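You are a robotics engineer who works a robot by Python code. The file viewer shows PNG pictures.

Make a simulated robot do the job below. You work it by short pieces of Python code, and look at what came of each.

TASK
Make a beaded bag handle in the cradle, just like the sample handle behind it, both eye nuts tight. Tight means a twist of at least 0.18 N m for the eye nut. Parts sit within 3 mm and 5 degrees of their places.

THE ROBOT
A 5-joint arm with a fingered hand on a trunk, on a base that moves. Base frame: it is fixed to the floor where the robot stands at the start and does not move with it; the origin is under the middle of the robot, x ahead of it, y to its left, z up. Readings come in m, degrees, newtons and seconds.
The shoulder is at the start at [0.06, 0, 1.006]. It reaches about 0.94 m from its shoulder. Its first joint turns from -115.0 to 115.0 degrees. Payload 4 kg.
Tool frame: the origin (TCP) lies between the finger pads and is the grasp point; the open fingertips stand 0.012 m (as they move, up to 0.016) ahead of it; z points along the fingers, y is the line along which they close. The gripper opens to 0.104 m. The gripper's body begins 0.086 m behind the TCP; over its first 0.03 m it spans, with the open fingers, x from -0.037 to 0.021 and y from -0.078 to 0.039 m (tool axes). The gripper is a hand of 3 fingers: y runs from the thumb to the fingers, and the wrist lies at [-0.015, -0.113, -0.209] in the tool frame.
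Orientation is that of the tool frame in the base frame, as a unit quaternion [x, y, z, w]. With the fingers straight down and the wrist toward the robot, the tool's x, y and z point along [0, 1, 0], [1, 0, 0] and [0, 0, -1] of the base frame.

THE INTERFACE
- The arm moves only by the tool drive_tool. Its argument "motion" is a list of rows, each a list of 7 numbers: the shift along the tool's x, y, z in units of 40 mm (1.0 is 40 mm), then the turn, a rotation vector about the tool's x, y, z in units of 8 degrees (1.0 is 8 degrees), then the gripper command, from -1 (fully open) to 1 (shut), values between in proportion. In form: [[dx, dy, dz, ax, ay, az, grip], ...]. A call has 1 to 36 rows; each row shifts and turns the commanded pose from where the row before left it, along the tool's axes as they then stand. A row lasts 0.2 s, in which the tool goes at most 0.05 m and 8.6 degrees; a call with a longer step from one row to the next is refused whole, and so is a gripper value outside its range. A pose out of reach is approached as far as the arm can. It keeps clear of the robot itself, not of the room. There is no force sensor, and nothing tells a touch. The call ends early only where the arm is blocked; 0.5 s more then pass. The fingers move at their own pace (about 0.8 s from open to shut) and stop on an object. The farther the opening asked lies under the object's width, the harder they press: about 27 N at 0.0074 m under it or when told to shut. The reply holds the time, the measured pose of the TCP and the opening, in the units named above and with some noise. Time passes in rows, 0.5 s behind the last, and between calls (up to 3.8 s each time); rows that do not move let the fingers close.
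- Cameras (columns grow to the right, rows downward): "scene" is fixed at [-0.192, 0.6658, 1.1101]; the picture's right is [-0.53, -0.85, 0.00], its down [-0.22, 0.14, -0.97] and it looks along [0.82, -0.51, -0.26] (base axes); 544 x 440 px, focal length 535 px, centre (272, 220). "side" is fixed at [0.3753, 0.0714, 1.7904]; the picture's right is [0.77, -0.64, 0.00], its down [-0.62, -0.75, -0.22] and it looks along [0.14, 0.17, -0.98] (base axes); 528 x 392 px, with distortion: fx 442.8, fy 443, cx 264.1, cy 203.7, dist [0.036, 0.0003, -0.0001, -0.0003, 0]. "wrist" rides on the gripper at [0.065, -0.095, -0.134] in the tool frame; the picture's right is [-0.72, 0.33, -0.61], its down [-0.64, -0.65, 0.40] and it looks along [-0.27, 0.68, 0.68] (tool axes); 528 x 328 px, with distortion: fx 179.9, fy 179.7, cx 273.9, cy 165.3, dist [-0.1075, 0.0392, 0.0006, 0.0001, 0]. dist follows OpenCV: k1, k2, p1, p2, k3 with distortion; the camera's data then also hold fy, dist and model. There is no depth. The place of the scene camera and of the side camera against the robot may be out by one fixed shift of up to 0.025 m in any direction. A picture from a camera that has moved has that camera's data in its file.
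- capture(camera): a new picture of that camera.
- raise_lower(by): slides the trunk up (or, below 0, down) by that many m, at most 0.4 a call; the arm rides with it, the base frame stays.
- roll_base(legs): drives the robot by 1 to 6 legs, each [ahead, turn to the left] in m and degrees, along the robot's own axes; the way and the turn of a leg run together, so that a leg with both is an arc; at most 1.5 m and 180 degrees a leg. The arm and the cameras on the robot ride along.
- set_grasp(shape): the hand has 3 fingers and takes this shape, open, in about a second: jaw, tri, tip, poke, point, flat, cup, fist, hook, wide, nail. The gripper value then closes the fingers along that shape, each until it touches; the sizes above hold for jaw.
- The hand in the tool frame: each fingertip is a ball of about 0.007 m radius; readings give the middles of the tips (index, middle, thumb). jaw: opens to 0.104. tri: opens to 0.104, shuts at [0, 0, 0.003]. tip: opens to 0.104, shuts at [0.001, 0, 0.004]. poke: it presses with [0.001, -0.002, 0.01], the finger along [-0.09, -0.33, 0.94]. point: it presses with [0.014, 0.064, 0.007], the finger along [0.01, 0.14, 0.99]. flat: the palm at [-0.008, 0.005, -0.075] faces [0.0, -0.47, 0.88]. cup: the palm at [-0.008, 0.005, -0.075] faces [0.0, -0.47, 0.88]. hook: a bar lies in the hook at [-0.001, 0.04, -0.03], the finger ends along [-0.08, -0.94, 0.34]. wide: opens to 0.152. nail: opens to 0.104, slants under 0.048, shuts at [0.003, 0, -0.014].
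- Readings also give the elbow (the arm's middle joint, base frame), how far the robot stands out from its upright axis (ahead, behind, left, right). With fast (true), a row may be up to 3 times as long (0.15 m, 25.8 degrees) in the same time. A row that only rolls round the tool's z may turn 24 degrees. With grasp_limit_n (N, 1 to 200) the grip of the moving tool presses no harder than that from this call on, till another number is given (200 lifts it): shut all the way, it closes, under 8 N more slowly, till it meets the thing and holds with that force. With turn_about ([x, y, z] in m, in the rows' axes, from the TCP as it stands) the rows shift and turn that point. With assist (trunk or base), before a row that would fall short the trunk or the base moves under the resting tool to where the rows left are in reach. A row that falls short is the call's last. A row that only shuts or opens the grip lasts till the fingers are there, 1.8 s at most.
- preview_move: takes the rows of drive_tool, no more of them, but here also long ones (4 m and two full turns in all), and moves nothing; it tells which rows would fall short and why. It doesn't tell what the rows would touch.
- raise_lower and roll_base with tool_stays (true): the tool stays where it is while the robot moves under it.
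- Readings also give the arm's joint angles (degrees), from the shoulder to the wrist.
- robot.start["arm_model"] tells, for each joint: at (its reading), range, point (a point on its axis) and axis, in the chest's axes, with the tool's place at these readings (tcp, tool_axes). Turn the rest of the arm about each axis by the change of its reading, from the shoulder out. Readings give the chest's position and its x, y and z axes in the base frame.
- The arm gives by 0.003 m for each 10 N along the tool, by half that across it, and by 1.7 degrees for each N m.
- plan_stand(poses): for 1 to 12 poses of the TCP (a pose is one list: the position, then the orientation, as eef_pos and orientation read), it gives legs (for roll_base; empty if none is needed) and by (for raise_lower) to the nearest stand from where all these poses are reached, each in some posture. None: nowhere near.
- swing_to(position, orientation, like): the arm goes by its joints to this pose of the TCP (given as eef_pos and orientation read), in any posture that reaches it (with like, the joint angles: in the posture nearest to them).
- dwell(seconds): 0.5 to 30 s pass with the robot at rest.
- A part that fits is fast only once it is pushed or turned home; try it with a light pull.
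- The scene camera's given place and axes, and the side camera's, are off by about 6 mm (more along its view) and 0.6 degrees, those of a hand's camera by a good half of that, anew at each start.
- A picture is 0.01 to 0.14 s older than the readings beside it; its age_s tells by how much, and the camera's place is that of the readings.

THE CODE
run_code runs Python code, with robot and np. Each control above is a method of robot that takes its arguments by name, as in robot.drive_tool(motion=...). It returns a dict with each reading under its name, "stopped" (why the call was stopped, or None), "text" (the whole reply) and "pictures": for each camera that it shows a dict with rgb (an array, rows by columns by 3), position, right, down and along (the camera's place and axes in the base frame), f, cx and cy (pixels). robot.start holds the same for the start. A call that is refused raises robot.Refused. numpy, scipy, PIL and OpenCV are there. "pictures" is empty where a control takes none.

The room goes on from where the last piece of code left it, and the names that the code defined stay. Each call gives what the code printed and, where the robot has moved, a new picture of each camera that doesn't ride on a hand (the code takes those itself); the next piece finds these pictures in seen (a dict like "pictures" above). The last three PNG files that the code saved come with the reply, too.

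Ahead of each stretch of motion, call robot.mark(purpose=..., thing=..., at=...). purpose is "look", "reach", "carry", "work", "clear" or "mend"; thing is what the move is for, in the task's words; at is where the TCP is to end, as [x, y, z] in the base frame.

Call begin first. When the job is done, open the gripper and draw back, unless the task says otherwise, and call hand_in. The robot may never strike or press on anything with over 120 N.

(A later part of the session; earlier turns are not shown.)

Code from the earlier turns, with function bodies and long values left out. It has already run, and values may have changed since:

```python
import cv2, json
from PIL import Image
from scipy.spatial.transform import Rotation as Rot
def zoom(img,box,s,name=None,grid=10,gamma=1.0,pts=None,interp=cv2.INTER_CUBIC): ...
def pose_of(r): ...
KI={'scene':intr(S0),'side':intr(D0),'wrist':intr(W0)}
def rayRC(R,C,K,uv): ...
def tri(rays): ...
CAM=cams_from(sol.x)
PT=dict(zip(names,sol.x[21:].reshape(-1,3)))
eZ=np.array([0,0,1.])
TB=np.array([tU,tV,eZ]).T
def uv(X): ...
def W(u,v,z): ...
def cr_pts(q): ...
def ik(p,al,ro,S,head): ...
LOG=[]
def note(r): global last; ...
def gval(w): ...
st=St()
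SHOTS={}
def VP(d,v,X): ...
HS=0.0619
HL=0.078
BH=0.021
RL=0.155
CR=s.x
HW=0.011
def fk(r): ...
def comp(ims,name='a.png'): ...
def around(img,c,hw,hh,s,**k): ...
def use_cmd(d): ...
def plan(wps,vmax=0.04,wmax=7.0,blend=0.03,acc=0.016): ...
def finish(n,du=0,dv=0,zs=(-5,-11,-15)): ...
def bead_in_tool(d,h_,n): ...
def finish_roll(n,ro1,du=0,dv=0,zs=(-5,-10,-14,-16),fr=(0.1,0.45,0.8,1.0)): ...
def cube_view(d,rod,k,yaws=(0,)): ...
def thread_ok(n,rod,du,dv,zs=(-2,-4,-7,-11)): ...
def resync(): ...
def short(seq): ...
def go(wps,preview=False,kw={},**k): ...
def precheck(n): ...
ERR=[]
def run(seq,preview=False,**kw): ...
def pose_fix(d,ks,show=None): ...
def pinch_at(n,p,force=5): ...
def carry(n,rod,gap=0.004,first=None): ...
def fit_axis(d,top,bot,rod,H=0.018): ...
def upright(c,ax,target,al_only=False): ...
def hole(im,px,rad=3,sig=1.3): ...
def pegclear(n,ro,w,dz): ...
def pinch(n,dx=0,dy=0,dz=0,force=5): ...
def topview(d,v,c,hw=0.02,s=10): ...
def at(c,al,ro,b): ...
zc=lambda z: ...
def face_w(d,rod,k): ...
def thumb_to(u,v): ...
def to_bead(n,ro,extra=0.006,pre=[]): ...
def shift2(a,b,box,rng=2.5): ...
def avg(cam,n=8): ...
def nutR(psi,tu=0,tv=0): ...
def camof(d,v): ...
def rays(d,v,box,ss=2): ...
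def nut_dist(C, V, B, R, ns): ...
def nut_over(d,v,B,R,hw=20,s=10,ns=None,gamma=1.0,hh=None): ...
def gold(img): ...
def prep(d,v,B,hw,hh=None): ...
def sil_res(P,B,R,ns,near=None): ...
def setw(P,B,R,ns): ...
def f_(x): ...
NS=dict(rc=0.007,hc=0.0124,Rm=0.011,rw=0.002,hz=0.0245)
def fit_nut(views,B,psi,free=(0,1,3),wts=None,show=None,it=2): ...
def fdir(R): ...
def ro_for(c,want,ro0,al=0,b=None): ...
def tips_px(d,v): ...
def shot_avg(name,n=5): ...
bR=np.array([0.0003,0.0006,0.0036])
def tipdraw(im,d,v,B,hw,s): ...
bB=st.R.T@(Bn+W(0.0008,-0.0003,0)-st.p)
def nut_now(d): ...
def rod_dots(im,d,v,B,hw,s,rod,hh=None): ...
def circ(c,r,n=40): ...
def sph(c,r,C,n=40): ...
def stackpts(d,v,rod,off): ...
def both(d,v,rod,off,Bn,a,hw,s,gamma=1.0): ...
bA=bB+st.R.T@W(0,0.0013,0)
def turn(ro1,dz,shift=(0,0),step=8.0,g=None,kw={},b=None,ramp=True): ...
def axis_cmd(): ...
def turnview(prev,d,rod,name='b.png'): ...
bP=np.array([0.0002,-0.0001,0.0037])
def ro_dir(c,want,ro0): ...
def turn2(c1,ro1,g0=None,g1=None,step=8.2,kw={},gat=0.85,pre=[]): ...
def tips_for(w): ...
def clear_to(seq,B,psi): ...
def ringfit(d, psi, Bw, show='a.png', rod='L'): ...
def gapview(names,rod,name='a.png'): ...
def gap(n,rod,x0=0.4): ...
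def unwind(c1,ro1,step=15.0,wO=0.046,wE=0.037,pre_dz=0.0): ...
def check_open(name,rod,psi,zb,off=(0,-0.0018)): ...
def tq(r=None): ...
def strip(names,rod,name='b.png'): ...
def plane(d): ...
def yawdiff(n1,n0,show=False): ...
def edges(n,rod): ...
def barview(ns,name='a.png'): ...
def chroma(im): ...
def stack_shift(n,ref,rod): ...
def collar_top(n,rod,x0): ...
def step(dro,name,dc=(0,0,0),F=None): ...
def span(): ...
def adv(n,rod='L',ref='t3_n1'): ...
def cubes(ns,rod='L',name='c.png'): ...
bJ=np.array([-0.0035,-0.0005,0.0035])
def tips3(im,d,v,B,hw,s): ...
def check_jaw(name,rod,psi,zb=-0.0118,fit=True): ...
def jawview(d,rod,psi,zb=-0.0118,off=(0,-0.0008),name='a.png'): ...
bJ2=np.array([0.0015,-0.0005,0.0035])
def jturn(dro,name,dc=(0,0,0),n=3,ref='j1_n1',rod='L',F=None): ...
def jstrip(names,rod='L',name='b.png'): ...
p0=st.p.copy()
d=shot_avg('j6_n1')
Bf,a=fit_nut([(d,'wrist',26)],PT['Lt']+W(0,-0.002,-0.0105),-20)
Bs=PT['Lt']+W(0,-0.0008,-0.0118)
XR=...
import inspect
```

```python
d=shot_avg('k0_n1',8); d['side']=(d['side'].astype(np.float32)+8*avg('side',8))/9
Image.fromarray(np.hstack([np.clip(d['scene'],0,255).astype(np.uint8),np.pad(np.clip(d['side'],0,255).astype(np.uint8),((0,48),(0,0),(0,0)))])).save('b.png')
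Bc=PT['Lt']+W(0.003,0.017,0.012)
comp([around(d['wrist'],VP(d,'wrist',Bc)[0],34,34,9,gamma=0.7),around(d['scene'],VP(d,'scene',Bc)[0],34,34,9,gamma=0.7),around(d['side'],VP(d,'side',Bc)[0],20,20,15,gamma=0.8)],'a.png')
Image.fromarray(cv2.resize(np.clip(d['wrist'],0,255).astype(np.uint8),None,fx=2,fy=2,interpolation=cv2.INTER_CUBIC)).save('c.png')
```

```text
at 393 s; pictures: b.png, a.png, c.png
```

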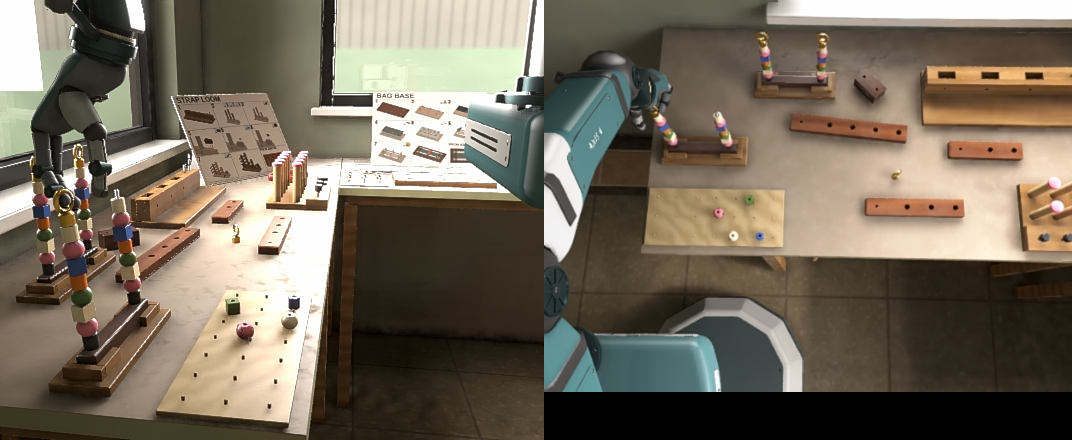

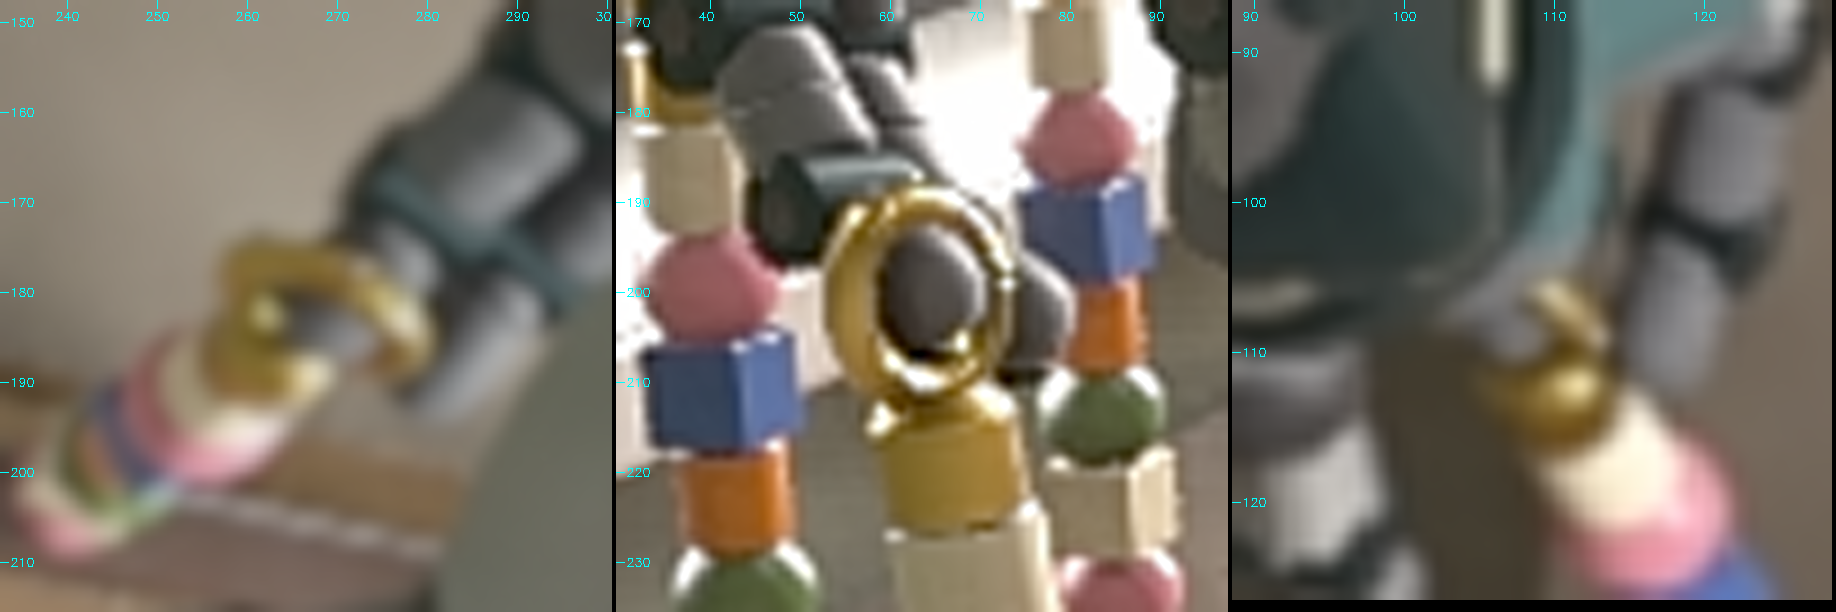

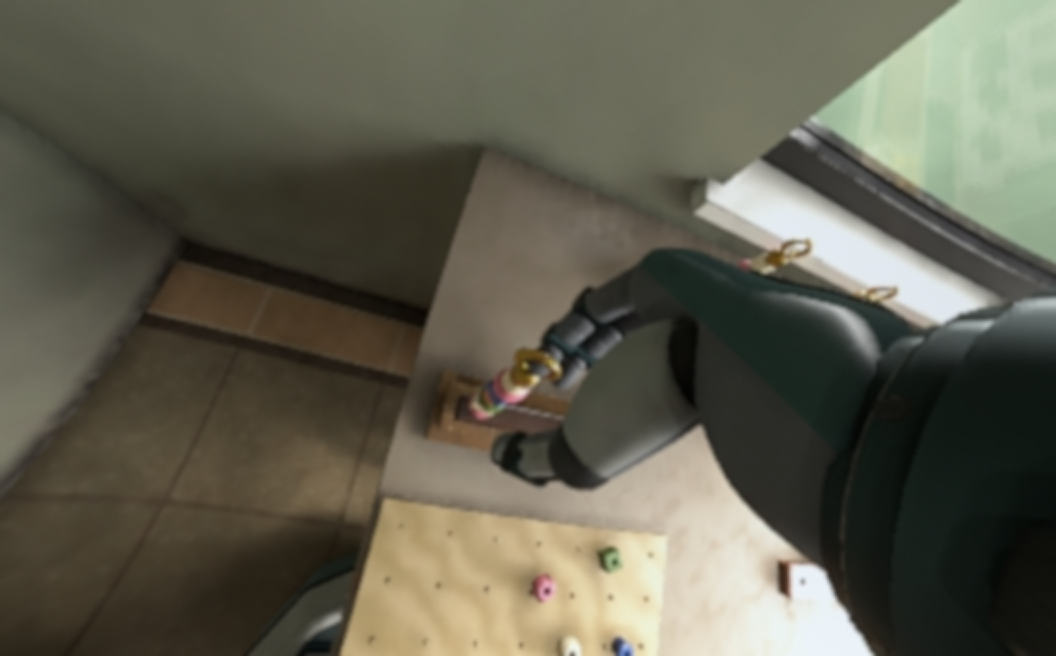

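```python
print(np.round(uv(st.p),4),np.round(uv(pose_of(last)[0]),4))
print('tool axes in table',np.round(TB.T@st.R,3))
d=SHOTS['k0_n1']
Bs=PT['Lt']+W(0.003,0.0145,-0.0120); Rn=nutR(-17,-6,0)
pm,Rm=pose_of(last); dd=dict(d); dd['cmd']=(pm,st.R)
Bw=Bs-(pm-st.p)+W(0,-0.0005,0.001)
comp([tips3(nut_over(d,'wrist',Bw,Rn,34,9,gamma=0.7),d,'wrist',Bw,34,9),tips3(nut_over(d,'scene',Bs,Rn,34,9,gamma=0.7),dd,'scene',Bs,34,9),tips3(nut_over(d,'side',Bs,Rn,20,15,gamma=0.8),dd,'side',Bs,20,15)],'a.png')
print([np.round(Rn.T@(pm+st.R@t-Bs)*1000-[0,0,24.5],1) for t in np.array(last['fingertips'])])
for L in LOG[-9:]: print(L['t'],np.round(uv(L['eef_pos']),4),L['fingertips'],L['opening'])
barview(['u7_n1','j2_n1','j5_n1','k0_n1'],'b.png')
```

```text
[-0.0647  0.6635  0.9897] [-0.0686  0.6631  0.9915]
tool axes in table [[-0.912  0.311 -0.267]
 [ 0.382  0.881 -0.279]
 [ 0.149 -0.356 -0.923]]
[array([-1.3, -1.8,  2.8]), array([14.7,  2. , -3.8]), array([  2.9, -48.3,  13.6])]
380.7 [-0.0716  0.6691  1.0212] [[0.0004, 0.0421, 0.0035], [-0.0091, -0.0039, -0.047], [0.0001, -0.0434, 0.0032]] 0.0736
381.6 [-0.0715  0.6692  1.0211] [[0.0058, 0.0594, 0.0028], [-0.0112, 0.0535, 0.0052], [0.0007, -0.0589, 0.0024]] 0.0967
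383.4 [-0.0723  0.6699  0.9923] [[0.006, 0.0118, 0.0034], [-0.0109, 0.0176, 0.0024], [0.0005, -0.0116, 0.0009]] 0.0221
384.7 [-0.0691  0.6677  0.9887] [[0.0063, 0.0162, 0.004], [-0.0118, 0.0162, 0.0039], [0.0002, -0.0186, 0.0032]] 0.0187
386.0 [-0.0688  0.6677  0.9885] [[0.0061, 0.0066, 0.0033], [-0.0115, 0.0081, 0.0041], [0.0002, -0.0099, 0.0031]] 0.002
387.4 [-0.0682  0.669   0.9897] [[0.0054, 0.0037, 0.0024], [-0.0114, 0.0066, 0.0039], [0.002, -0.0079, 0.003]] 0.0006
388.5 [-0.066   0.6643  0.9893] [[0.0063, 0.0041, 0.0032], [-0.0107, 0.0048, 0.0036], [-0.0001, -0.0064, 0.0026]] 0.0001
391.4 [-0.0665  0.6599  0.9855] [[0.0064, 0.0032, 0.0029], [-0.0109, 0.0019, 0.0023], [-0.001, -0.0035, 0.0014]] 0.0001
393.3 [-0.0686  0.6631  0.9915] [[0.0055, 0.0218, 0.0022], [-0.0111, 0.0277, 0.0042], [-0.0004, -0.0258, 0.0028]] 0.0393
at 393 s; pictures: a.png, b.png
```

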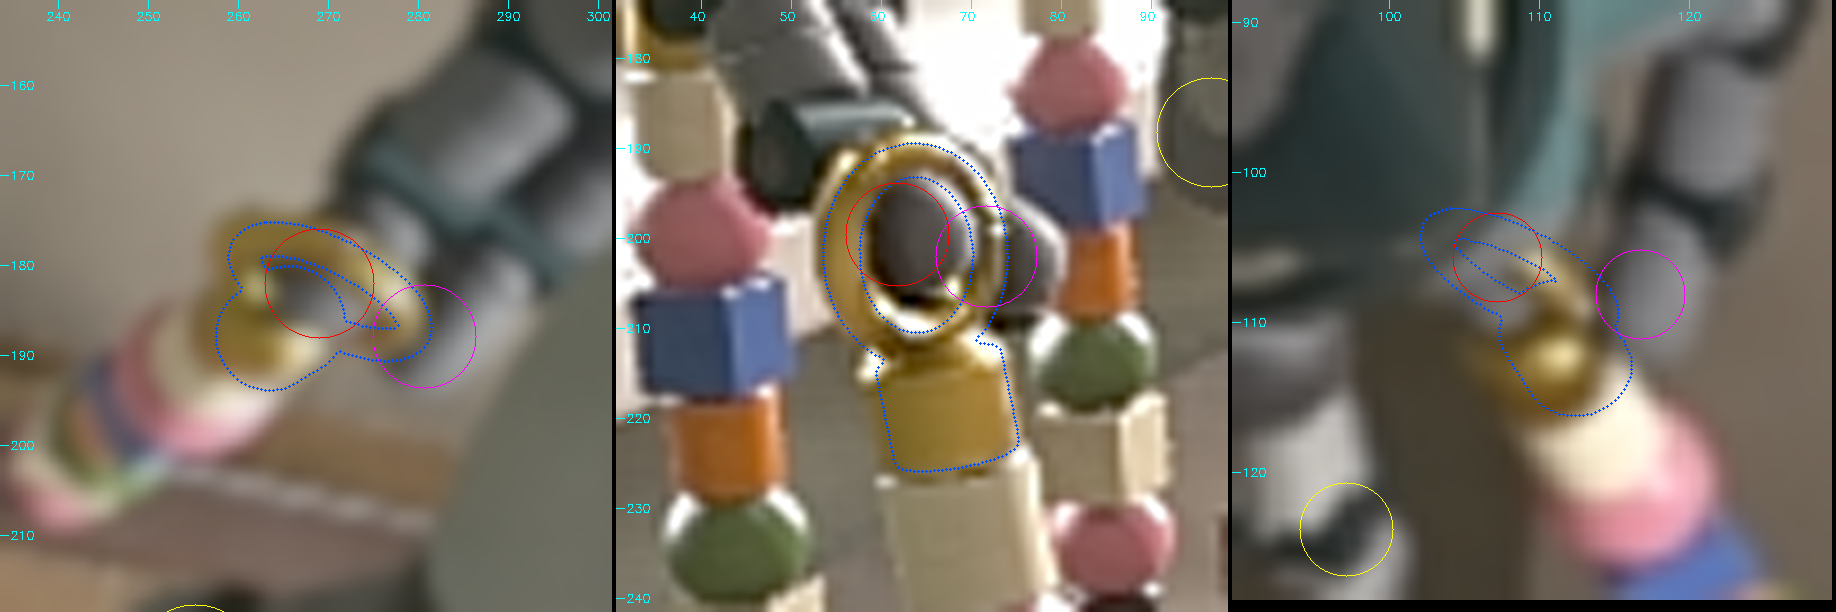

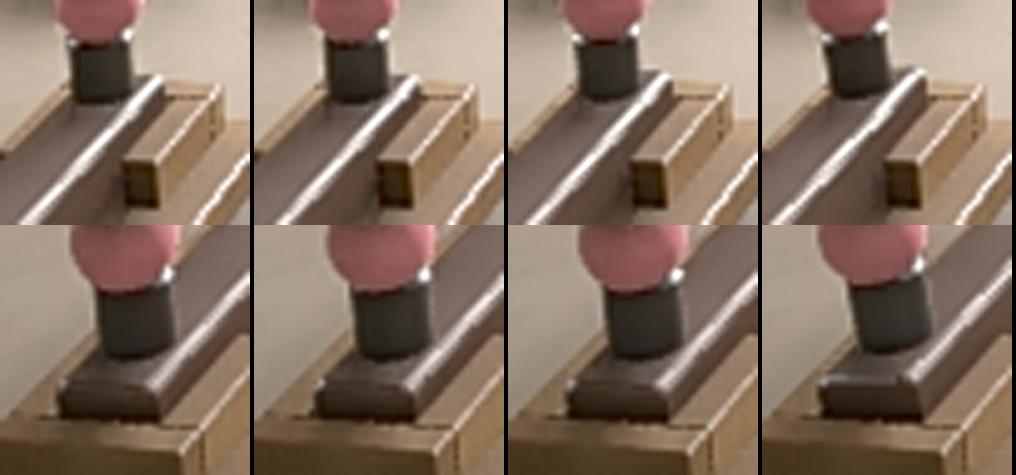

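```python
bI=np.array([0.005,0.026,0.003])
c0=st.p+st.R@bI; print(np.round(uv(c0-PT['Lt'])*1000,1))
c1=PT['Lt']+W(3.6,6.7,14.2)/1000
seq=[]
for x,z in zip([0.1,0.28,0.5,0.72,0.9,1.0],[0.25,0.55,0.8,1,1,1]):
    c=c0+(c1-c0)*x; c[2]=c0[2]+(c1[2]-c0[2])*z; al=18*(1-x); ro=ro_for(c,71,st.ro,al,bI)
    seq.append((at(c,al,ro,bI),al,ro,st.g))
print(short(seq),[round(s[2],1) for s in seq])
robot.mark(purpose='mend',thing='left eye nut',at=seq[-1][0].tolist())
r=run(seq)
def look(name,rod='L',off=(0,0,0.012)):
    d=shot_avg(name,6); d['side']=(d['side'].astype(np.float32)+5*avg('side',5))/6
    Bc=PT[rod+'t']+W(*off)
    comp([around(d['wrist'],VP(d,'wrist',Bc)[0],34,34,9,gamma=0.7),around(d['scene'],VP(d,'scene',Bc)[0],34,34,9,gamma=0.7),around(d['side'],VP(d,'side',Bc)[0],20,20,15,gamma=0.8)],'a.png'); return d
d=look('k1_n1'); barview(['u7_n1','k0_n1','k1_n1'],'b.png'); cubes(['u7_n1','k0_n1','k1_n1'],'R','c.png')
```

```text
[ 6.7 19.7 11.1]
None [np.float64(28.0), np.float64(27.4), np.float64(26.6), np.float64(25.6), np.float64(24.8), np.float64(24.3)]
t 395.0 uvz [-0.0702  0.6566  1.0045] open 0.0373 q [-95.1, 52.8, 0.0, 64.4, 0.0, 61.6, 24.2] stop None
  err mm [-3.7  1.6  5. ] deg [1.15 0.01 0.18] rows 6 tips [[0.007, 0.0299, 0.0046], [-0.0108, 0.0217, 0.0025], [0.0001, -0.0264, 0.0033]]
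at 395 s; pictures: scene, side, a.png, b.png, c.png
```

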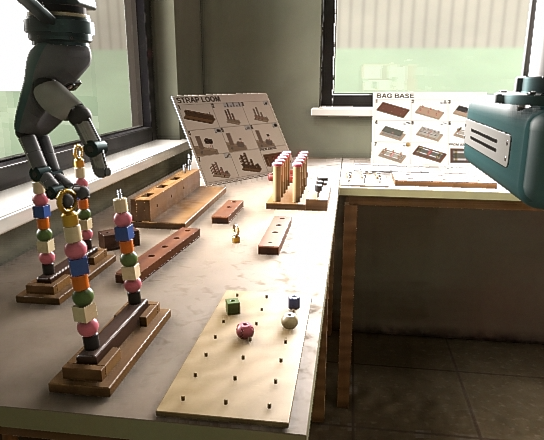

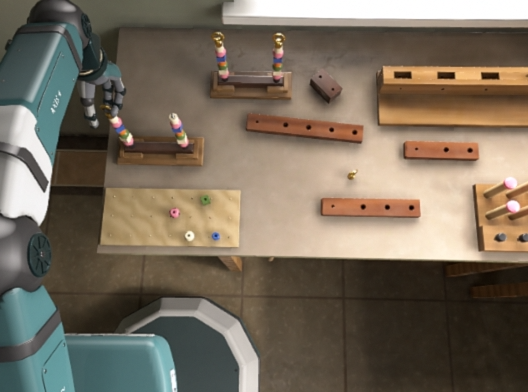

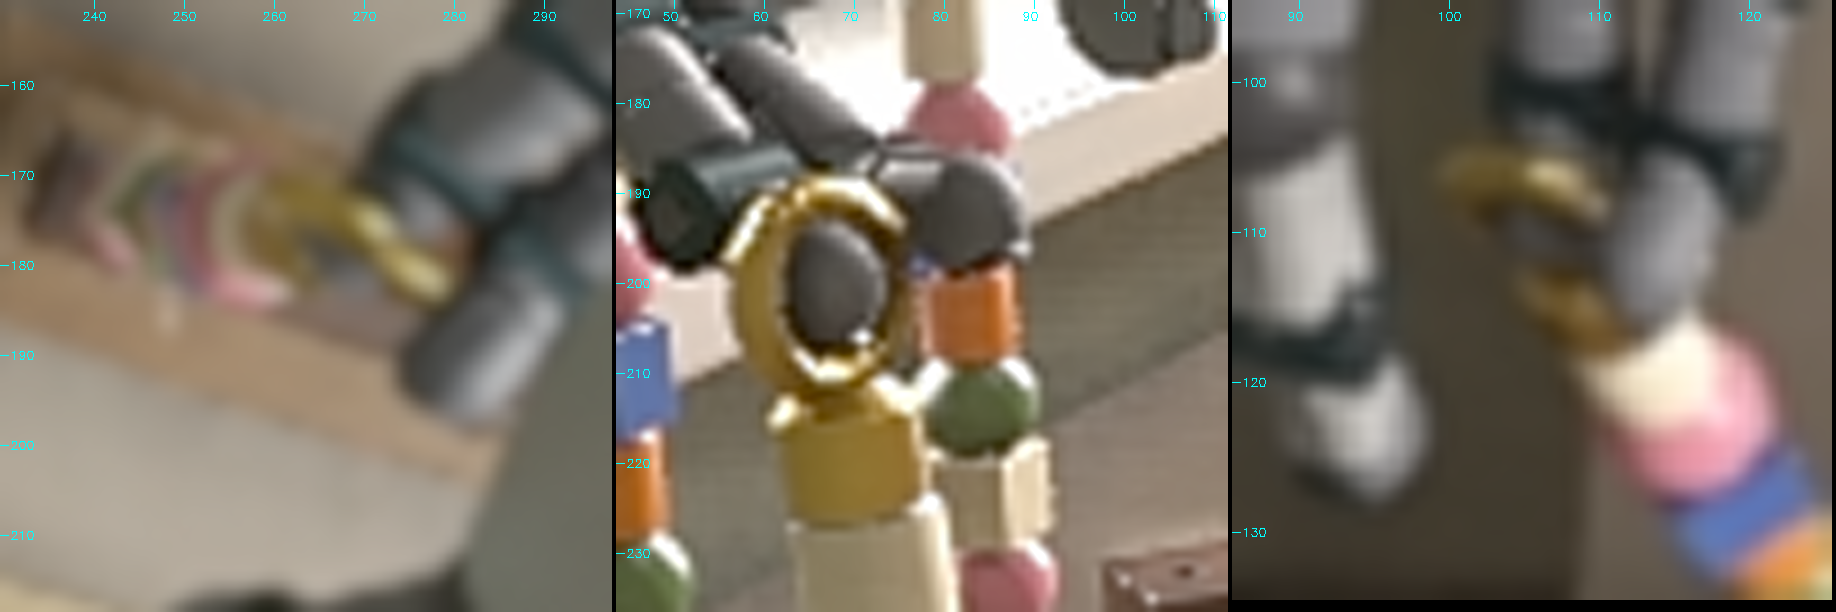

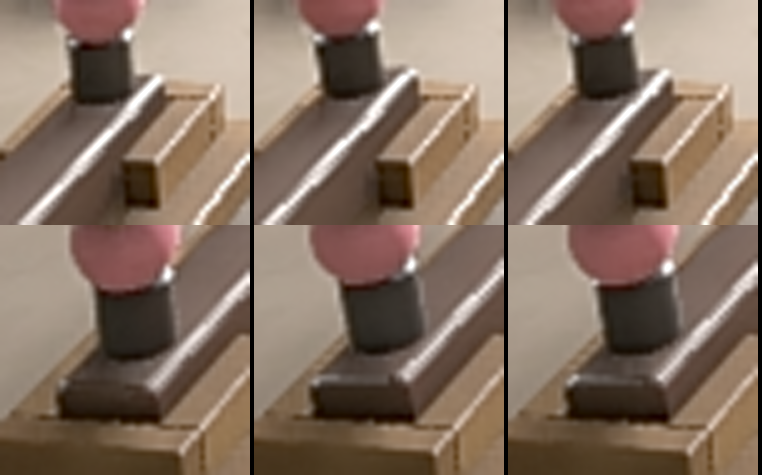

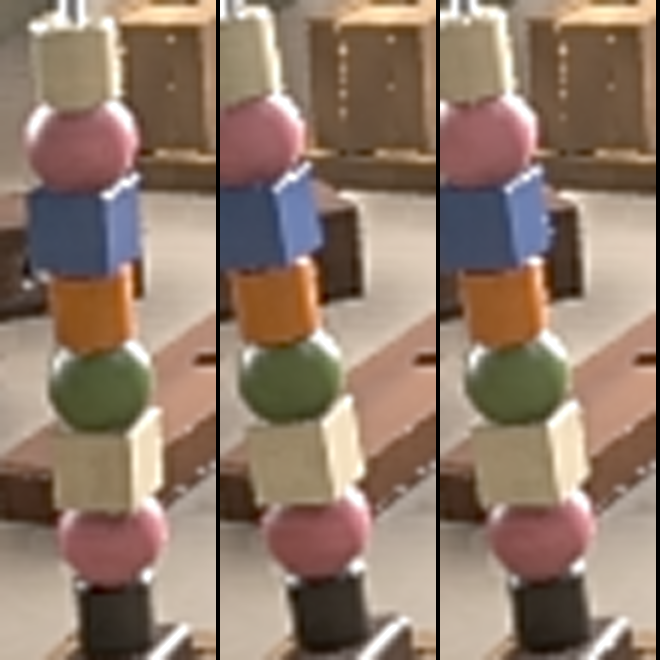

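```python
def rd(n=12):
    P=[];Q=[];T=[];J=[]
    for i in range(n):
        r=robot.capture(camera='side')
        if 'eef_pos' not in r: print(r.keys(),r['text']); return
        p,R=pose_of(r); P.append(uv(p-st.p)*1000); Q.append(uv(np.degrees(Rot.from_matrix(R@st.R.T).as_rotvec()))); T.append(r['fingertips']); J.append(r['joint angles'])
    print('err',np.round(np.mean(P,0),1),'sd',np.round(np.std(P,0),1),'deg',np.round(np.mean(Q,0),2),np.round(np.std(Q,0),2)); print(np.round(np.mean(T,0)*1000,1).tolist(),np.round(np.std(T,0)*1000,1).tolist(),np.round(np.mean(J,0),2))
rd()
print(np.round(np.array(ERR[-25:]),1))
print(ik(st.p,st.al,st.ro,st.S,-40.3))
print(last['text'])
```

```text
dict_keys(['stopped', 'text', 'taken', 'pictures']) taken
[[-1.1  1.4 -1.9  0.   1.7 -2.2]
 [-1.2  1.6 -1.2  0.8  2.1 -2.4]
 [-1.1  1.  -1.6 -0.7  1.3 -1.8]
 [-1.3  1.1 -1.5  0.1  2.1 -1.4]
 [-0.   1.2 -1.5  0.6  0.5 -1.5]
 [-2.  -0.  -1.3 -0.4  0.9 -1.8]
 [-1.   1.2 -1.9 -0.2  1.5 -0.8]
 [-2.7  0.9 -1.2 -2.   0.7 -0.7]
 [-3.7  1.6 -0.8 -2.8  1.7 -0.1]
 [-2.5  1.3  1.  -2.2  1.4  1. ]
 [-2.6  1.4  0.1 -2.1  1.6  1.6]
 [-1.9  1.9 -1.1 -2.6  1.7  0.4]
 [-0.1  0.1  0.4 -1.   0.9  1. ]
 [-1.6  0.9 -0.3 -1.4  0.8 -0.7]
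 [ 0.5  1.4 -1.3 -1.6  0.7 -0.9]
 [-0.9  0.7 -2.9 -1.3  0.6 -1.9]
 [-0.5  1.  -2.5 -0.7  0.5 -2.5]
 [-1.3  1.  -1.  -0.6  0.5 -2. ]
 [-0.5  1.  -1.2 -0.4  1.5 -1.6]
 [-1.2  1.8 -0.1 -0.5  1.8 -0.8]
 [-0.3  1.6 -2.2  0.8  1.2 -2.7]
 [-0.1 -0.4 -1.5 -0.1  0.4 -1.9]
 [-1.8  0.4 -1.7  0.3  1.3 -1.4]
 [-3.9 -0.4  1.8 -3.7 -1.   1.8]
 [-3.7  1.6  5.  -2.1  2.7  5.4]]
[-94.8  53.5  64.1  62.4  24.3]
t: 395.0
eef_pos: [0.3759, 0.5429, 1.0045]
orientation: [0.472, 0.826, -0.266, -0.156]
opening: 0.0373
shape: jaw
fingertips: [[0.007, 0.0299, 0.0046], [-0.0108, 0.0217, 0.0025], [0.0001, -0.0264, 0.0033]]
joint angles: [-95.1, 52.8, 0.0, 64.4, 0.0, 61.6, 24.2]
elbow: [0.2223, 0.276, 1.3684]
joints allow a turn about the tool's z of: [0.0, 0.0]
trunk travel left (down, up): [-0.707, 0.283]
robot x, y, heading: [0.0068, 0.0715, -40.3]
stands out: [0.286, 0.286, 0.68, 0.326]
chest position: [0.0047, 0.0729, 1.1935]
chest axes: [[0.7601, -0.6498, 0.0006], [0.6498, 0.7601, 0.0011], [-0.0012, -0.0004, 1.0]]
at 395 s; pictures: none, as the robot has not moved
```

```python
r=robot.dwell(seconds=0.5); note(r); pm,Rm=pose_of(r)
print(np.round(uv(pm-st.p)*1000,1),np.round(uv(fk(r)[0]-st.p)*1000,1),np.round(uv(np.degrees(Rot.from_matrix(Rm@st.R.T).as_rotvec())),2),r['fingertips'])
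d=look('k2_n1'); print(yawdiff('k2_n1','k1_n1'))
print('tips',[np.round(uv(pm+st.R@t-PT['Lt'])*1000,1) for t in np.array(r['fingertips'])])
print(np.round(TB.T@st.R,3))
```

```text
t 395.5 uvz [-0.0702  0.6565  1.0042] open 0.0404 q [-95.1, 52.9, 0.0, 64.4, 0.0, 61.7, 24.1] stop None
[-3.7  1.5  4.7] [-2.1  2.9  4.3] [1.04 0.02 0.3 ] [[0.0069, 0.0311, 0.0041], [-0.0111, 0.0232, 0.0026], [0.0001, -0.0264, 0.0033]]
yaw 0.06 tilt [-0.07 -0.  ] shift [-0.1 -0.1 -0.2] n 61 med 0.13
tips [array([-0.8, 12. , 15. ]), array([14.5,  1.1, 20.9]), array([ -9.2, -33.1,  50.2])]
[[-0.946  0.26  -0.196]
 [ 0.326  0.755 -0.569]
 [-0.    -0.602 -0.799]]
at 395 s; pictures: scene, side, a.png
```

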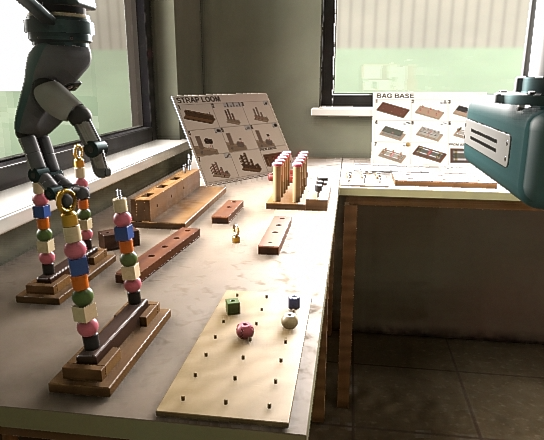

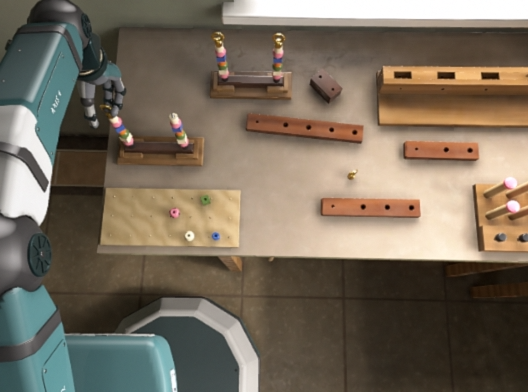

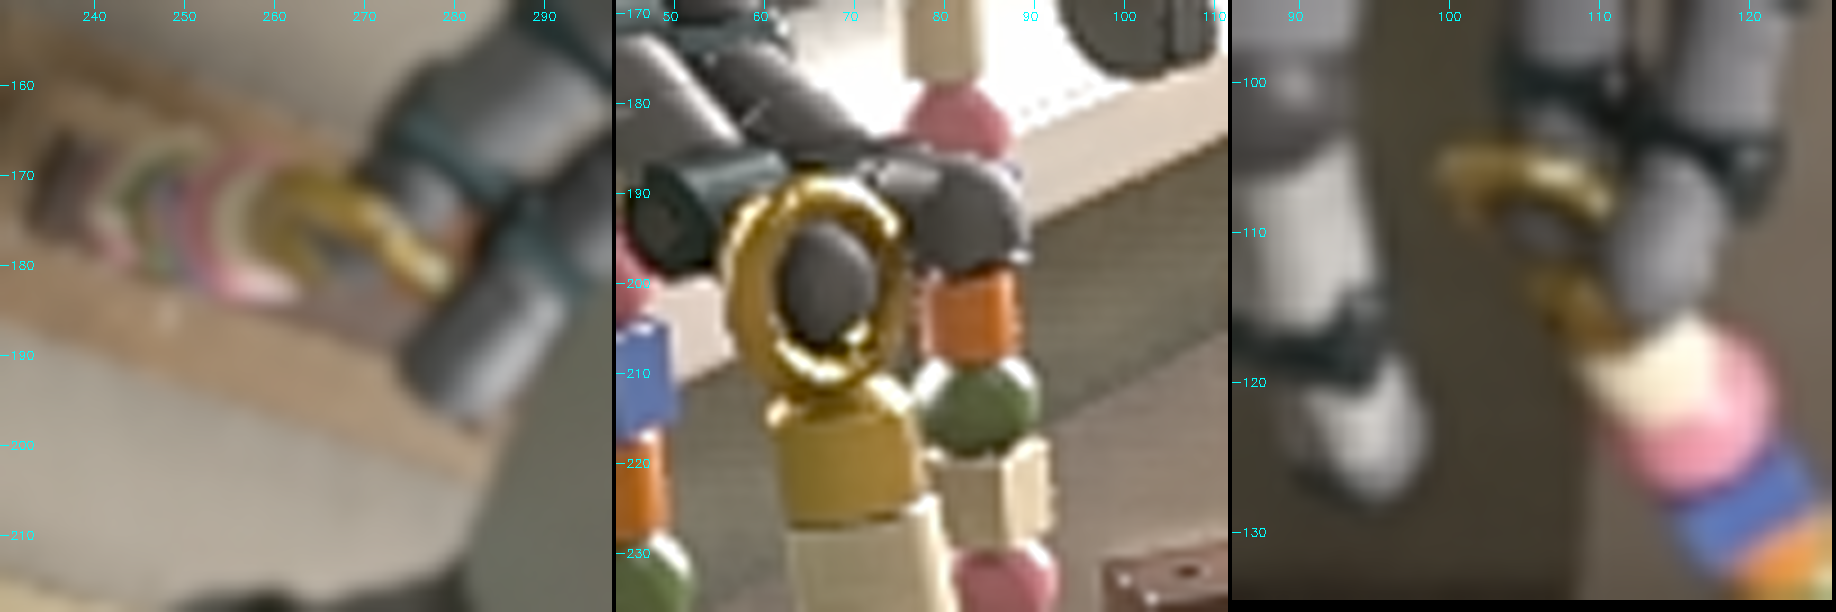

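```python
E=np.array(ERR); print(len(E)); print(np.round(np.percentile(E[:,2],[0,5,25,50,75,95,100]),1),np.round(np.percentile(E[:,1],[0,5,25,50,75,95,100]),1))
print([(i,np.round(e[:3],1).tolist()) for i,e in enumerate(E) if e[2]>2.0])
d=SHOTS['k2_n1']
pm,Rm=pose_of(last); dd=dict(d); dd['cmd']=(pm,Rm)
Bs=PT['Lt']+W(0.002,0.0115,-0.0110); Rn=nutR(-17,-4.3,0)
comp([tips3(nut_over(d,'scene',Bs,Rn,34,11,gamma=0.6),dd,'scene',Bs,34,11),tips3(nut_over(d,'side',Bs,Rn,22,17,gamma=0.7),dd,'side',Bs,22,17)],'a.png')
for n in ['u7_n1','k0_n1','k1_n1','k2_n1']:
    print(n,[np.round(stack_shift(n,'u7_n1',r_),2) for r_ in 'LR'])
comp([zoom(SHOTS[n]['scene'],(40,295,180,400),4,grid=0,gamma=0.7) for n in ['u7_n1','k0_n1','k2_n1']],'b.png')
```

```text
127
[-2.9 -1.9 -1.1 -0.4  0.3  2.   5.2] [-1.7 -1.1 -0.   0.7  1.2  1.8  3. ]
[(0, [-3.0, 0.2, 3.4]), (11, [-0.9, 1.3, 4.6]), (12, [-2.7, 1.3, 2.0]), (14, [-0.5, 1.0, 2.0]), (40, [-1.8, 1.3, 2.2]), (41, [-3.2, 1.6, 5.2]), (126, [-3.7, 1.6, 5.0])]
u7_n1 [array([ 0., -0.]), array([ 0., -0.])]
k0_n1 [array([ 3.17, -1.41]), array([ 2.49, -2.86])]
k1_n1 [array([ 2.3, -7. ]), array([ 1.91, -7.  ])]
k2_n1 [array([ 2.55, -7.  ]), array([ 2.03, -0.24])]
at 395 s; pictures: a.png, b.png
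```

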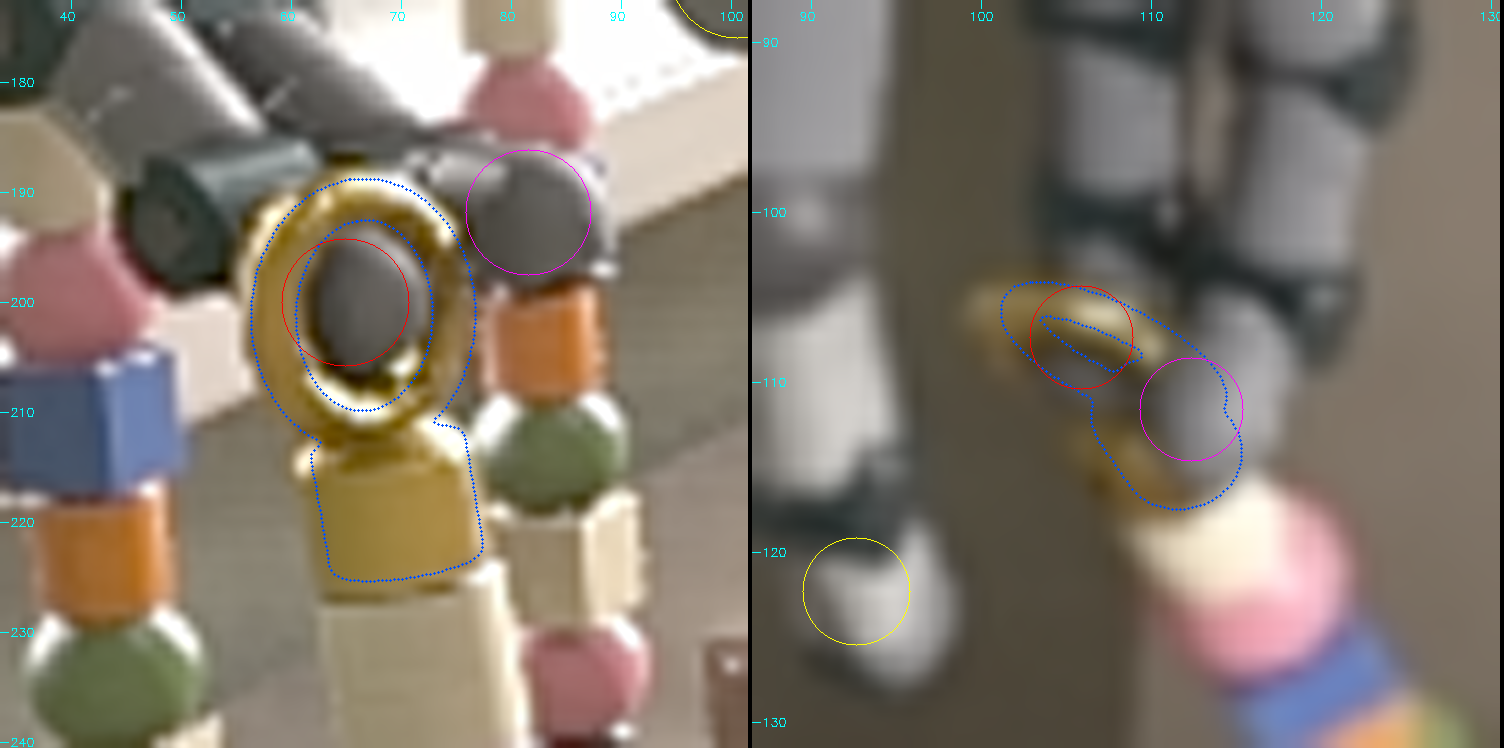

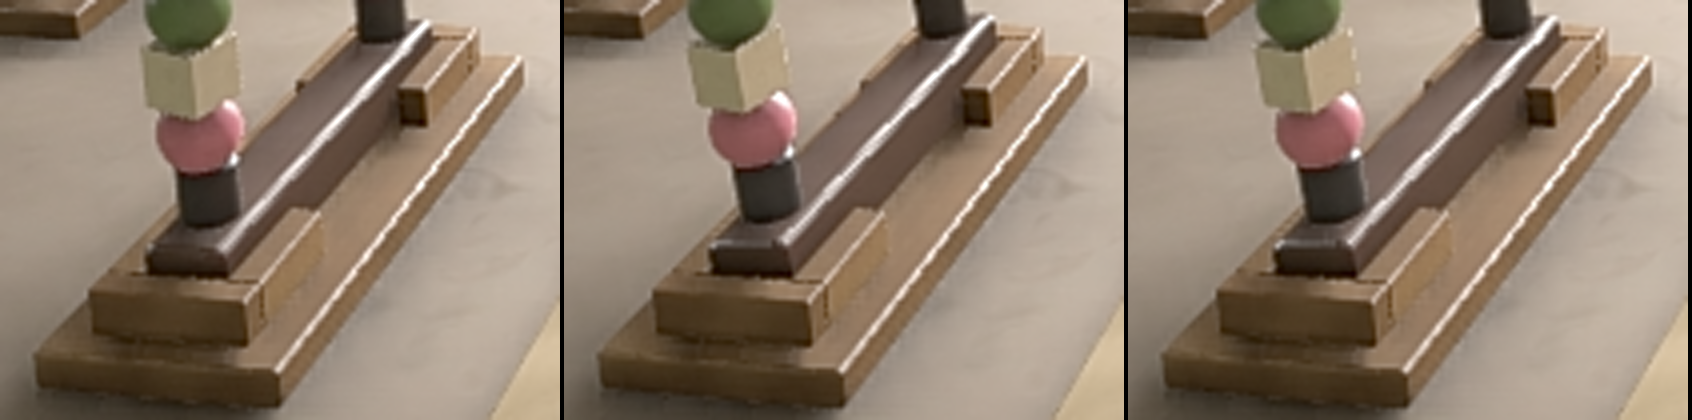

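```python
byt={L['t']:i for i,L in enumerate(LOG)}
rowsx=[]; seen_t=set()
for n,d in SHOTS.items():
    t=d['r']['t']
    if t not in byt or t in seen_t or 'cmd' not in d: continue
    seen_t.add(t); i=byt[t]; L=LOG[i]; p,R=d['cmd']; pm,Rm=pose_of(L)
    e=uv(pm-p)*1000; w=uv(np.degrees(Rot.from_matrix(Rm@R.T).as_rotvec()))
    j=i-1
    while j>0 and np.abs(np.array(L['joint angles'])-np.array(LOG[j]['joint angles']))[[1,3,5]].max()<0.5: j-=1
    dq=(np.array(L['joint angles'])-np.array(LOG[j]['joint angles']))[[1,3,5]]
    rowsx.append((n,t,e,w,dq))
for n,t,e,w,dq in rowsx:
    if abs(w[0])>0.45 or e[2]>1.5 or dq[2]>12: print(n,t,np.round(e,1),np.round(w,2),np.round(dq,0))
A=np.array([np.r_[e,w] for n,t,e,w,dq in rowsx]); print(len(A),np.round(np.median(A,0),2),np.round(np.std(A,0),2))
```

```text
bar_hover 20.5 [ 3.1 -0.7 -0.6] [-0.01 -0.34  0.27] [ 16. -41.  24.]
hov_black2 38.9 [-1.4  0.7 -0.3] [ 0.14 -0.07 -0.02] [-18. -15.  32.]
hov2_black2 39.4 [-0.2  0.6 -0.3] [ 0.18 -0.18  0.33] [-18. -15.  32.]
hov3_black2 40.0 [-0.5  1.6 -0.9] [ 0.14 -0.07  0.22] [-18. -14.  32.]
hov_black1 50.8 [-0.6  1.3  1.2] [-0.13  0.07 -0.12] [-15. -30.  45.]
hov2_black1 51.3 [-1.3  1.7  1.4] [ 0.05  0.04 -0.08] [-15. -30.  45.]
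hov_pinkA 62.1 [-2.4  0.8  2.8] [ 0.    0.   -0.07] [-18. -15.  33.]
hov_pinkB 72.8 [-2.5  0.1  0.5] [ 0.13  0.26 -0.15] [-17. -23.  40.]
hov2_pinkB 73.7 [-1.   1.4  0.9] [ 0.04  0.12 -0.09] [-17. -23.  40.]
hov_ccube2 84.4 [-0.8 -0.1  0.1] [ 0.19 -0.04 -0.13] [-18. -20.  37.]
hov_green1 95.7 [0.  0.2 1.2] [0.14 0.02 0.08] [-18. -16.  34.]
pre_orange1 103.8 [-3.   0.2  3.4] [ 0.32  0.18 -0.03] [ 14.  -4. -10.]
grip_orange1 105.3 [-1.6  1.5  2. ] [0.58 0.08 0.02] [ 0.  0. -0.]
hov_orange1 108.6 [-0.3 -1.7 -0.6] [ 0.15  0.15 -0.24] [-17. -20.  38.]
hov_ccube1 120.7 [-1.3 -0.1  0.5] [ 0.32  0.11 -0.14] [-18. -16.  34.]
grip_green2 132.0 [-0.5  1.   2. ] [ 0.37  0.17 -0.12] [ 0. -0.  1.]
hov_green2 135.0 [-0.5  1.  -0.6] [ 0.28  0.14 -0.06] [-15. -29.  44.]
hov_orange2 158.1 [-0.4 -0.2  0.5] [-0.06 -0.03 -0.03] [-18. -15.  33.]
hov_bcube1 169.0 [-1.8  0.2  1.2] [ 0.04  0.05 -0.02] [-17. -27.  44.]
hov_pinkC 182.1 [ 0.1 -1.1 -0.4] [-0.01  0.13 -0.04] [-17. -22.  39.]
pre_cbar2 190.0 [-1.8  1.3  2.2] [ 0.09  0.13 -0.04] [ 11.  28. -39.]
grip_cbar2 191.4 [-3.2  1.6  5.2] [0.73 0.26 0.18] [ 0.  0. -1.]
hov_cbar2 194.4 [-0.1 -0.8  0.1] [-0.12 -0.13 -0.08] [-16. -29.  46.]
hov_bcube2 207.4 [ 0.1 -1.4 -0.3] [ 0.08  0.01 -0.19] [-16. -27.  43.]
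hov_pinkD 221.3 [ 0.2  0.9 -0.9] [ 0.03  0.06 -0.21] [-18. -20.  37.]
hov_cbar1 232.7 [ 0.2  1.9 -0. ] [-0.17  0.05  0.01] [-17. -22.  39.]
pre_n1 241.7 [-0.1 -1.2 -0.2] [-0.2   0.12 -0.13] [ 19. -14.  32.]
hov_n1 249.8 [1.1 3.  0.3] [-0.02  0.11  0.15] [-12. -10.  22.]
t11_n1 278.4 [ 0.8 -0.6 -1.6] [-0.48 -0.02  0.07] [-5.  9. -4.]
u3_n1 327.8 [-0.7  1.6 -1.2] [-0.13 -0.02 -0.07] [ 14. -27.  12.]
g3_n1 329.6 [-0.6  0.9 -2. ] [-0.11 -0.05 -0.14] [ 14. -27.  12.]
j6_n1 393.3 [-3.9 -0.4  1.8] [ 0.36 -0.11  0.08] [-0.  1. -1.]
k1_n1 395.0 [-3.7  1.6  5. ] [1.15 0.01 0.18] [ 10. -22.  29.]
k2_n1 395.5 [-3.7  1.5  4.7] [1.04 0.02 0.3 ] [ 10. -22.  29.]
181 [-0.62  0.58 -0.22  0.04  0.   -0.03] [1.   0.88 1.27 0.21 0.11 0.14]
at 395 s; pictures: none, as the robot has not moved
```

```python
print(list(SHOTS)[:16])
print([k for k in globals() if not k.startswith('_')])
```

```text
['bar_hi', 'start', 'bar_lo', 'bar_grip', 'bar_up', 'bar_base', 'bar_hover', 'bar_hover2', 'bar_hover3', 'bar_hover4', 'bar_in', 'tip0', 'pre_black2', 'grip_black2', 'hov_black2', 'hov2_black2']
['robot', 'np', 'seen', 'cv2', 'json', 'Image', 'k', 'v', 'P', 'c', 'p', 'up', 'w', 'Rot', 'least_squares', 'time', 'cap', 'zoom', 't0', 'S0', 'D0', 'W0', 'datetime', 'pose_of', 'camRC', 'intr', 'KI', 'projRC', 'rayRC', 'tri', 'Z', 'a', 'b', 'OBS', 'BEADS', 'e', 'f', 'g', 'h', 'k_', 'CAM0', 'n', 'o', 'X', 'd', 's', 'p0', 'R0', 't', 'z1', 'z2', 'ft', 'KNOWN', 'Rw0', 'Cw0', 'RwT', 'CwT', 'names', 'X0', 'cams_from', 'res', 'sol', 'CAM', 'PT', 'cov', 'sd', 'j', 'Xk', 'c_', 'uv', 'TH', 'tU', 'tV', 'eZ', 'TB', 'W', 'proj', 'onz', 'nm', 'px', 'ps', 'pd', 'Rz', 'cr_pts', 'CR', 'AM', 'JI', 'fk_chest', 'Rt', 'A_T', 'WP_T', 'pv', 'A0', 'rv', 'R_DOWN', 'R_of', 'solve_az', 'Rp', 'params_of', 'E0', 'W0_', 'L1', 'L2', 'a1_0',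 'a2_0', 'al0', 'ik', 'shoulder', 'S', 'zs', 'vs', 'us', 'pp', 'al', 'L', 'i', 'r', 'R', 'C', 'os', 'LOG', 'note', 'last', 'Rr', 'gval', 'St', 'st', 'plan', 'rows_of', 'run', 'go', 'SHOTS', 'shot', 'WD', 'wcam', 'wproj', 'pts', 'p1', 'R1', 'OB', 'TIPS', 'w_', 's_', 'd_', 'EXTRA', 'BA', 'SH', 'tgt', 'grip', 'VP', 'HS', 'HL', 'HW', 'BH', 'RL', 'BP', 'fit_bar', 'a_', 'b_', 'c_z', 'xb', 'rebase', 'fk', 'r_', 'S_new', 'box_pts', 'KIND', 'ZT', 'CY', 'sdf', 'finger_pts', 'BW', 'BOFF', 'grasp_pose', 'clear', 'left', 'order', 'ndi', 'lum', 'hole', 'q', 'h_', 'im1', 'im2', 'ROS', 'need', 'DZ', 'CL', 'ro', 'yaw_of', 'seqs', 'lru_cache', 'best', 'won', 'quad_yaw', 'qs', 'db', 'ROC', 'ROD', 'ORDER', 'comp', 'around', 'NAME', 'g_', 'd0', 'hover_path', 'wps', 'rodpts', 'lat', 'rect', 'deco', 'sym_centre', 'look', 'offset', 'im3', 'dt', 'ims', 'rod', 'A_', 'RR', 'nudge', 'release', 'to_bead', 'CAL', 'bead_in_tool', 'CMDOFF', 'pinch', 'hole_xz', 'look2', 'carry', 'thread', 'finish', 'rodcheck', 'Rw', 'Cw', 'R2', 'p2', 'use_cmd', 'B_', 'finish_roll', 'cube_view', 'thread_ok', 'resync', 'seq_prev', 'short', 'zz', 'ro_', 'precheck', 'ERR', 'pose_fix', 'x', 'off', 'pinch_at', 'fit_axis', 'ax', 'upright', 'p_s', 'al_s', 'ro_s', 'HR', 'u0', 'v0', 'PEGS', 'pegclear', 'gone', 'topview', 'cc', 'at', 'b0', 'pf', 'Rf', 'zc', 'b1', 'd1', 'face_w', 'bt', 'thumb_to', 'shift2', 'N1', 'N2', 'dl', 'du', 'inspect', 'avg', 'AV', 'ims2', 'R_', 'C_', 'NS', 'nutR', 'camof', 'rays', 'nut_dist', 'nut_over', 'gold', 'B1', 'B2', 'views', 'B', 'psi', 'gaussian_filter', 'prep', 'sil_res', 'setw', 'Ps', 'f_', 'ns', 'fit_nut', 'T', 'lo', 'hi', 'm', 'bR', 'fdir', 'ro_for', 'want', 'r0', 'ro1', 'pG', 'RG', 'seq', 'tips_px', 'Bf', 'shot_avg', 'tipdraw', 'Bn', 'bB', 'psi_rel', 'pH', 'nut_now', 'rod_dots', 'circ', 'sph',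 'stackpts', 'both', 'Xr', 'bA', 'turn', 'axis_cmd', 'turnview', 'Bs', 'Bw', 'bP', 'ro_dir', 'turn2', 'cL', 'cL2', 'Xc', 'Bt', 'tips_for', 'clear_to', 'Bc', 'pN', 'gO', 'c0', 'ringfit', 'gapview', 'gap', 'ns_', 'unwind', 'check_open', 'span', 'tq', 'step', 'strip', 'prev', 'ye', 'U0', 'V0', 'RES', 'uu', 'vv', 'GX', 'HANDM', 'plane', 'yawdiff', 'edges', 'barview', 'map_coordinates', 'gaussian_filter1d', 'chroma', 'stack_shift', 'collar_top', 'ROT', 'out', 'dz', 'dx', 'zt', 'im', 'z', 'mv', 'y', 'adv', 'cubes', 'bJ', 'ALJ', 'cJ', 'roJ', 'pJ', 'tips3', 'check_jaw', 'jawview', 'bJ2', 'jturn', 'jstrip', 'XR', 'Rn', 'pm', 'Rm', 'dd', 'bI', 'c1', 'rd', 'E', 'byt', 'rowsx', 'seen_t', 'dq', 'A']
at 395 s; pictures: none, as the robot has not moved
```

```python
print(HS,HL,HW,BH,RL,CR)
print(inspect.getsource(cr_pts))
def ortho(d,v,z,u0,u1,v0,v1,s):
    us_=np.arange(u0,u1,1/s)/1000; vs_=np.arange(v1,v0,-1/s)/1000; U_,V_=np.meshgrid(us_,vs_)
    X=np.stack([U_,V_,0*U_+z],-1).reshape(-1,3)@TB.T
    m=VP(d,v,X).reshape(*U_.shape,2).astype(np.float32)
    im=cv2.remap(d[v].astype(np.float32),m[...,0],m[...,1],cv2.INTER_CUBIC); im=np.clip(255*(np.clip(im,0,255)/255)**0.7,0,255).astype(np.uint8).copy()
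    for vv_ in range(int(v0//10+1)*10,v1,10): Y=int((v1-vv_)*s); cv2.line(im,(0,Y),(10,Y),(0,255,255),1); cv2.putText(im,str(vv_),(12,Y+4),0,0.4,(0,255,255),1)
    return im
comp([zoom(SHOTS['start']['scene'],(45,295,180,400),7,gamma=0.7),zoom(SHOTS['bar_in']['scene'],(45,295,180,400),7,gamma=0.7)],'a.png')
comp([np.vstack([ortho(SHOTS[n],'side',0.802,-120,105,625,710,6) for n in('start','bar_in')])],'b.png')
```

```text
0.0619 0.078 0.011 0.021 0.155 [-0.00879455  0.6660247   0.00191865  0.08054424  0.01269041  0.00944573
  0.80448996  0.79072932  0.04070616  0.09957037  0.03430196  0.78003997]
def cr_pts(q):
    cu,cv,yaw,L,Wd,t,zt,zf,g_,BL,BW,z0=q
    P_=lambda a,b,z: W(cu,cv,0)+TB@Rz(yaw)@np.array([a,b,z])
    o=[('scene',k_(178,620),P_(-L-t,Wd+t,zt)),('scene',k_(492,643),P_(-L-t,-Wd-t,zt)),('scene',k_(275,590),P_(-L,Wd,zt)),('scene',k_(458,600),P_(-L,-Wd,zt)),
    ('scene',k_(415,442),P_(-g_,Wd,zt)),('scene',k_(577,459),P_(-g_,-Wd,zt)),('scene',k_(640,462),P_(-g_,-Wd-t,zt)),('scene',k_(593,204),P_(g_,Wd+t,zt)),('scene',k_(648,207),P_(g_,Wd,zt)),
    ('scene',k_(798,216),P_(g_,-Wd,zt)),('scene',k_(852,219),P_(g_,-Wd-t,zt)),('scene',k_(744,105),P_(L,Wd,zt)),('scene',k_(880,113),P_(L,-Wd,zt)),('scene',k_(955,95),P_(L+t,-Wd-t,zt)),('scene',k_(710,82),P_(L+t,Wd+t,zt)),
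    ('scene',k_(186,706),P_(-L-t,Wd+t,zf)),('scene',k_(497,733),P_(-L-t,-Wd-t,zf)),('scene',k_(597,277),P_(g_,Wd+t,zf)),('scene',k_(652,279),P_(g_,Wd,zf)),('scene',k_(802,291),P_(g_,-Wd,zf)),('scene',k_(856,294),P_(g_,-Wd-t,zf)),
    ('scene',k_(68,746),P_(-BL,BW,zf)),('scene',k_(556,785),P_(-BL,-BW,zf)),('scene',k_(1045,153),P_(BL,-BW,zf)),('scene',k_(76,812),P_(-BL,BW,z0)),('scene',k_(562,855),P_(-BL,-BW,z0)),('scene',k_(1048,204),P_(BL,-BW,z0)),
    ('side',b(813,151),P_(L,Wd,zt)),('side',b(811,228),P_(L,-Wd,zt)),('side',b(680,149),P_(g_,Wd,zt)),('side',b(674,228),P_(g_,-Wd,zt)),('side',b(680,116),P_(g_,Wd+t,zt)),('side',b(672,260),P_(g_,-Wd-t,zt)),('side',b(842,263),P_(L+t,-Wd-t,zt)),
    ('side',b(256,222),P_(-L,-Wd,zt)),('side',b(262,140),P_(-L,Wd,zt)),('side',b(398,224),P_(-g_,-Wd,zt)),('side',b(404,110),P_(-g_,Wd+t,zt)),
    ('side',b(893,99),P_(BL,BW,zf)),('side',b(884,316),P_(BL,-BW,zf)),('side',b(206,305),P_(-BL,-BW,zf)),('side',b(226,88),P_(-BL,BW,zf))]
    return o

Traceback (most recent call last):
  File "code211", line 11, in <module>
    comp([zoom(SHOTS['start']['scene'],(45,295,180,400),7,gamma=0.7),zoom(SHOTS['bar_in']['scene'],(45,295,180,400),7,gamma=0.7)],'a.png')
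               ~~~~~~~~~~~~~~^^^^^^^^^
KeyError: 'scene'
at 395 s; pictures: none, as the robot has not moved
```

```python
p0=st.p.copy(); seq=[(p0+W(0,dv,dz)/1000,st.al,st.ro,st.g) for dv,dz in[(0,3),(-1.5,6),(-4.5,8),(-8,9),(-11,9),(-12,9)]]
robot.mark(purpose='mend',thing='left eye nut',at=seq[-1][0].tolist())
r=run(seq,grasp_limit_n=1)
d=look('k3_n1'); barview(['u7_n1','k2_n1','k3_n1'],'b.png')
pm,Rm=pose_of(r); print('tips',[np.round(uv(pm+st.R@t-PT['Lt'])*1000,1) for t in np.array(r['fingertips'])])
```

```text
t 397.2 uvz [-0.0679  0.6442  1.0068] open 0.04 q [-95.1, 50.5, 0.0, 68.3, 0.0, 61.0, 24.4] stop None
  err mm [-1.4  1.2 -1.7] deg [ 0.26  0.02 -0.12] rows 6 tips [[0.0057, 0.03, 0.0046], [-0.0112, 0.0259, 0.0049], [0.0001, -0.0264, 0.0033]]
tips [array([ 2.2, -1.8, 17.8]), array([ 17.1, -10.5,  20.1]), array([ -6.8, -45.4,  52.8])]
at 397 s; pictures: scene, side, a.png, b.png
```

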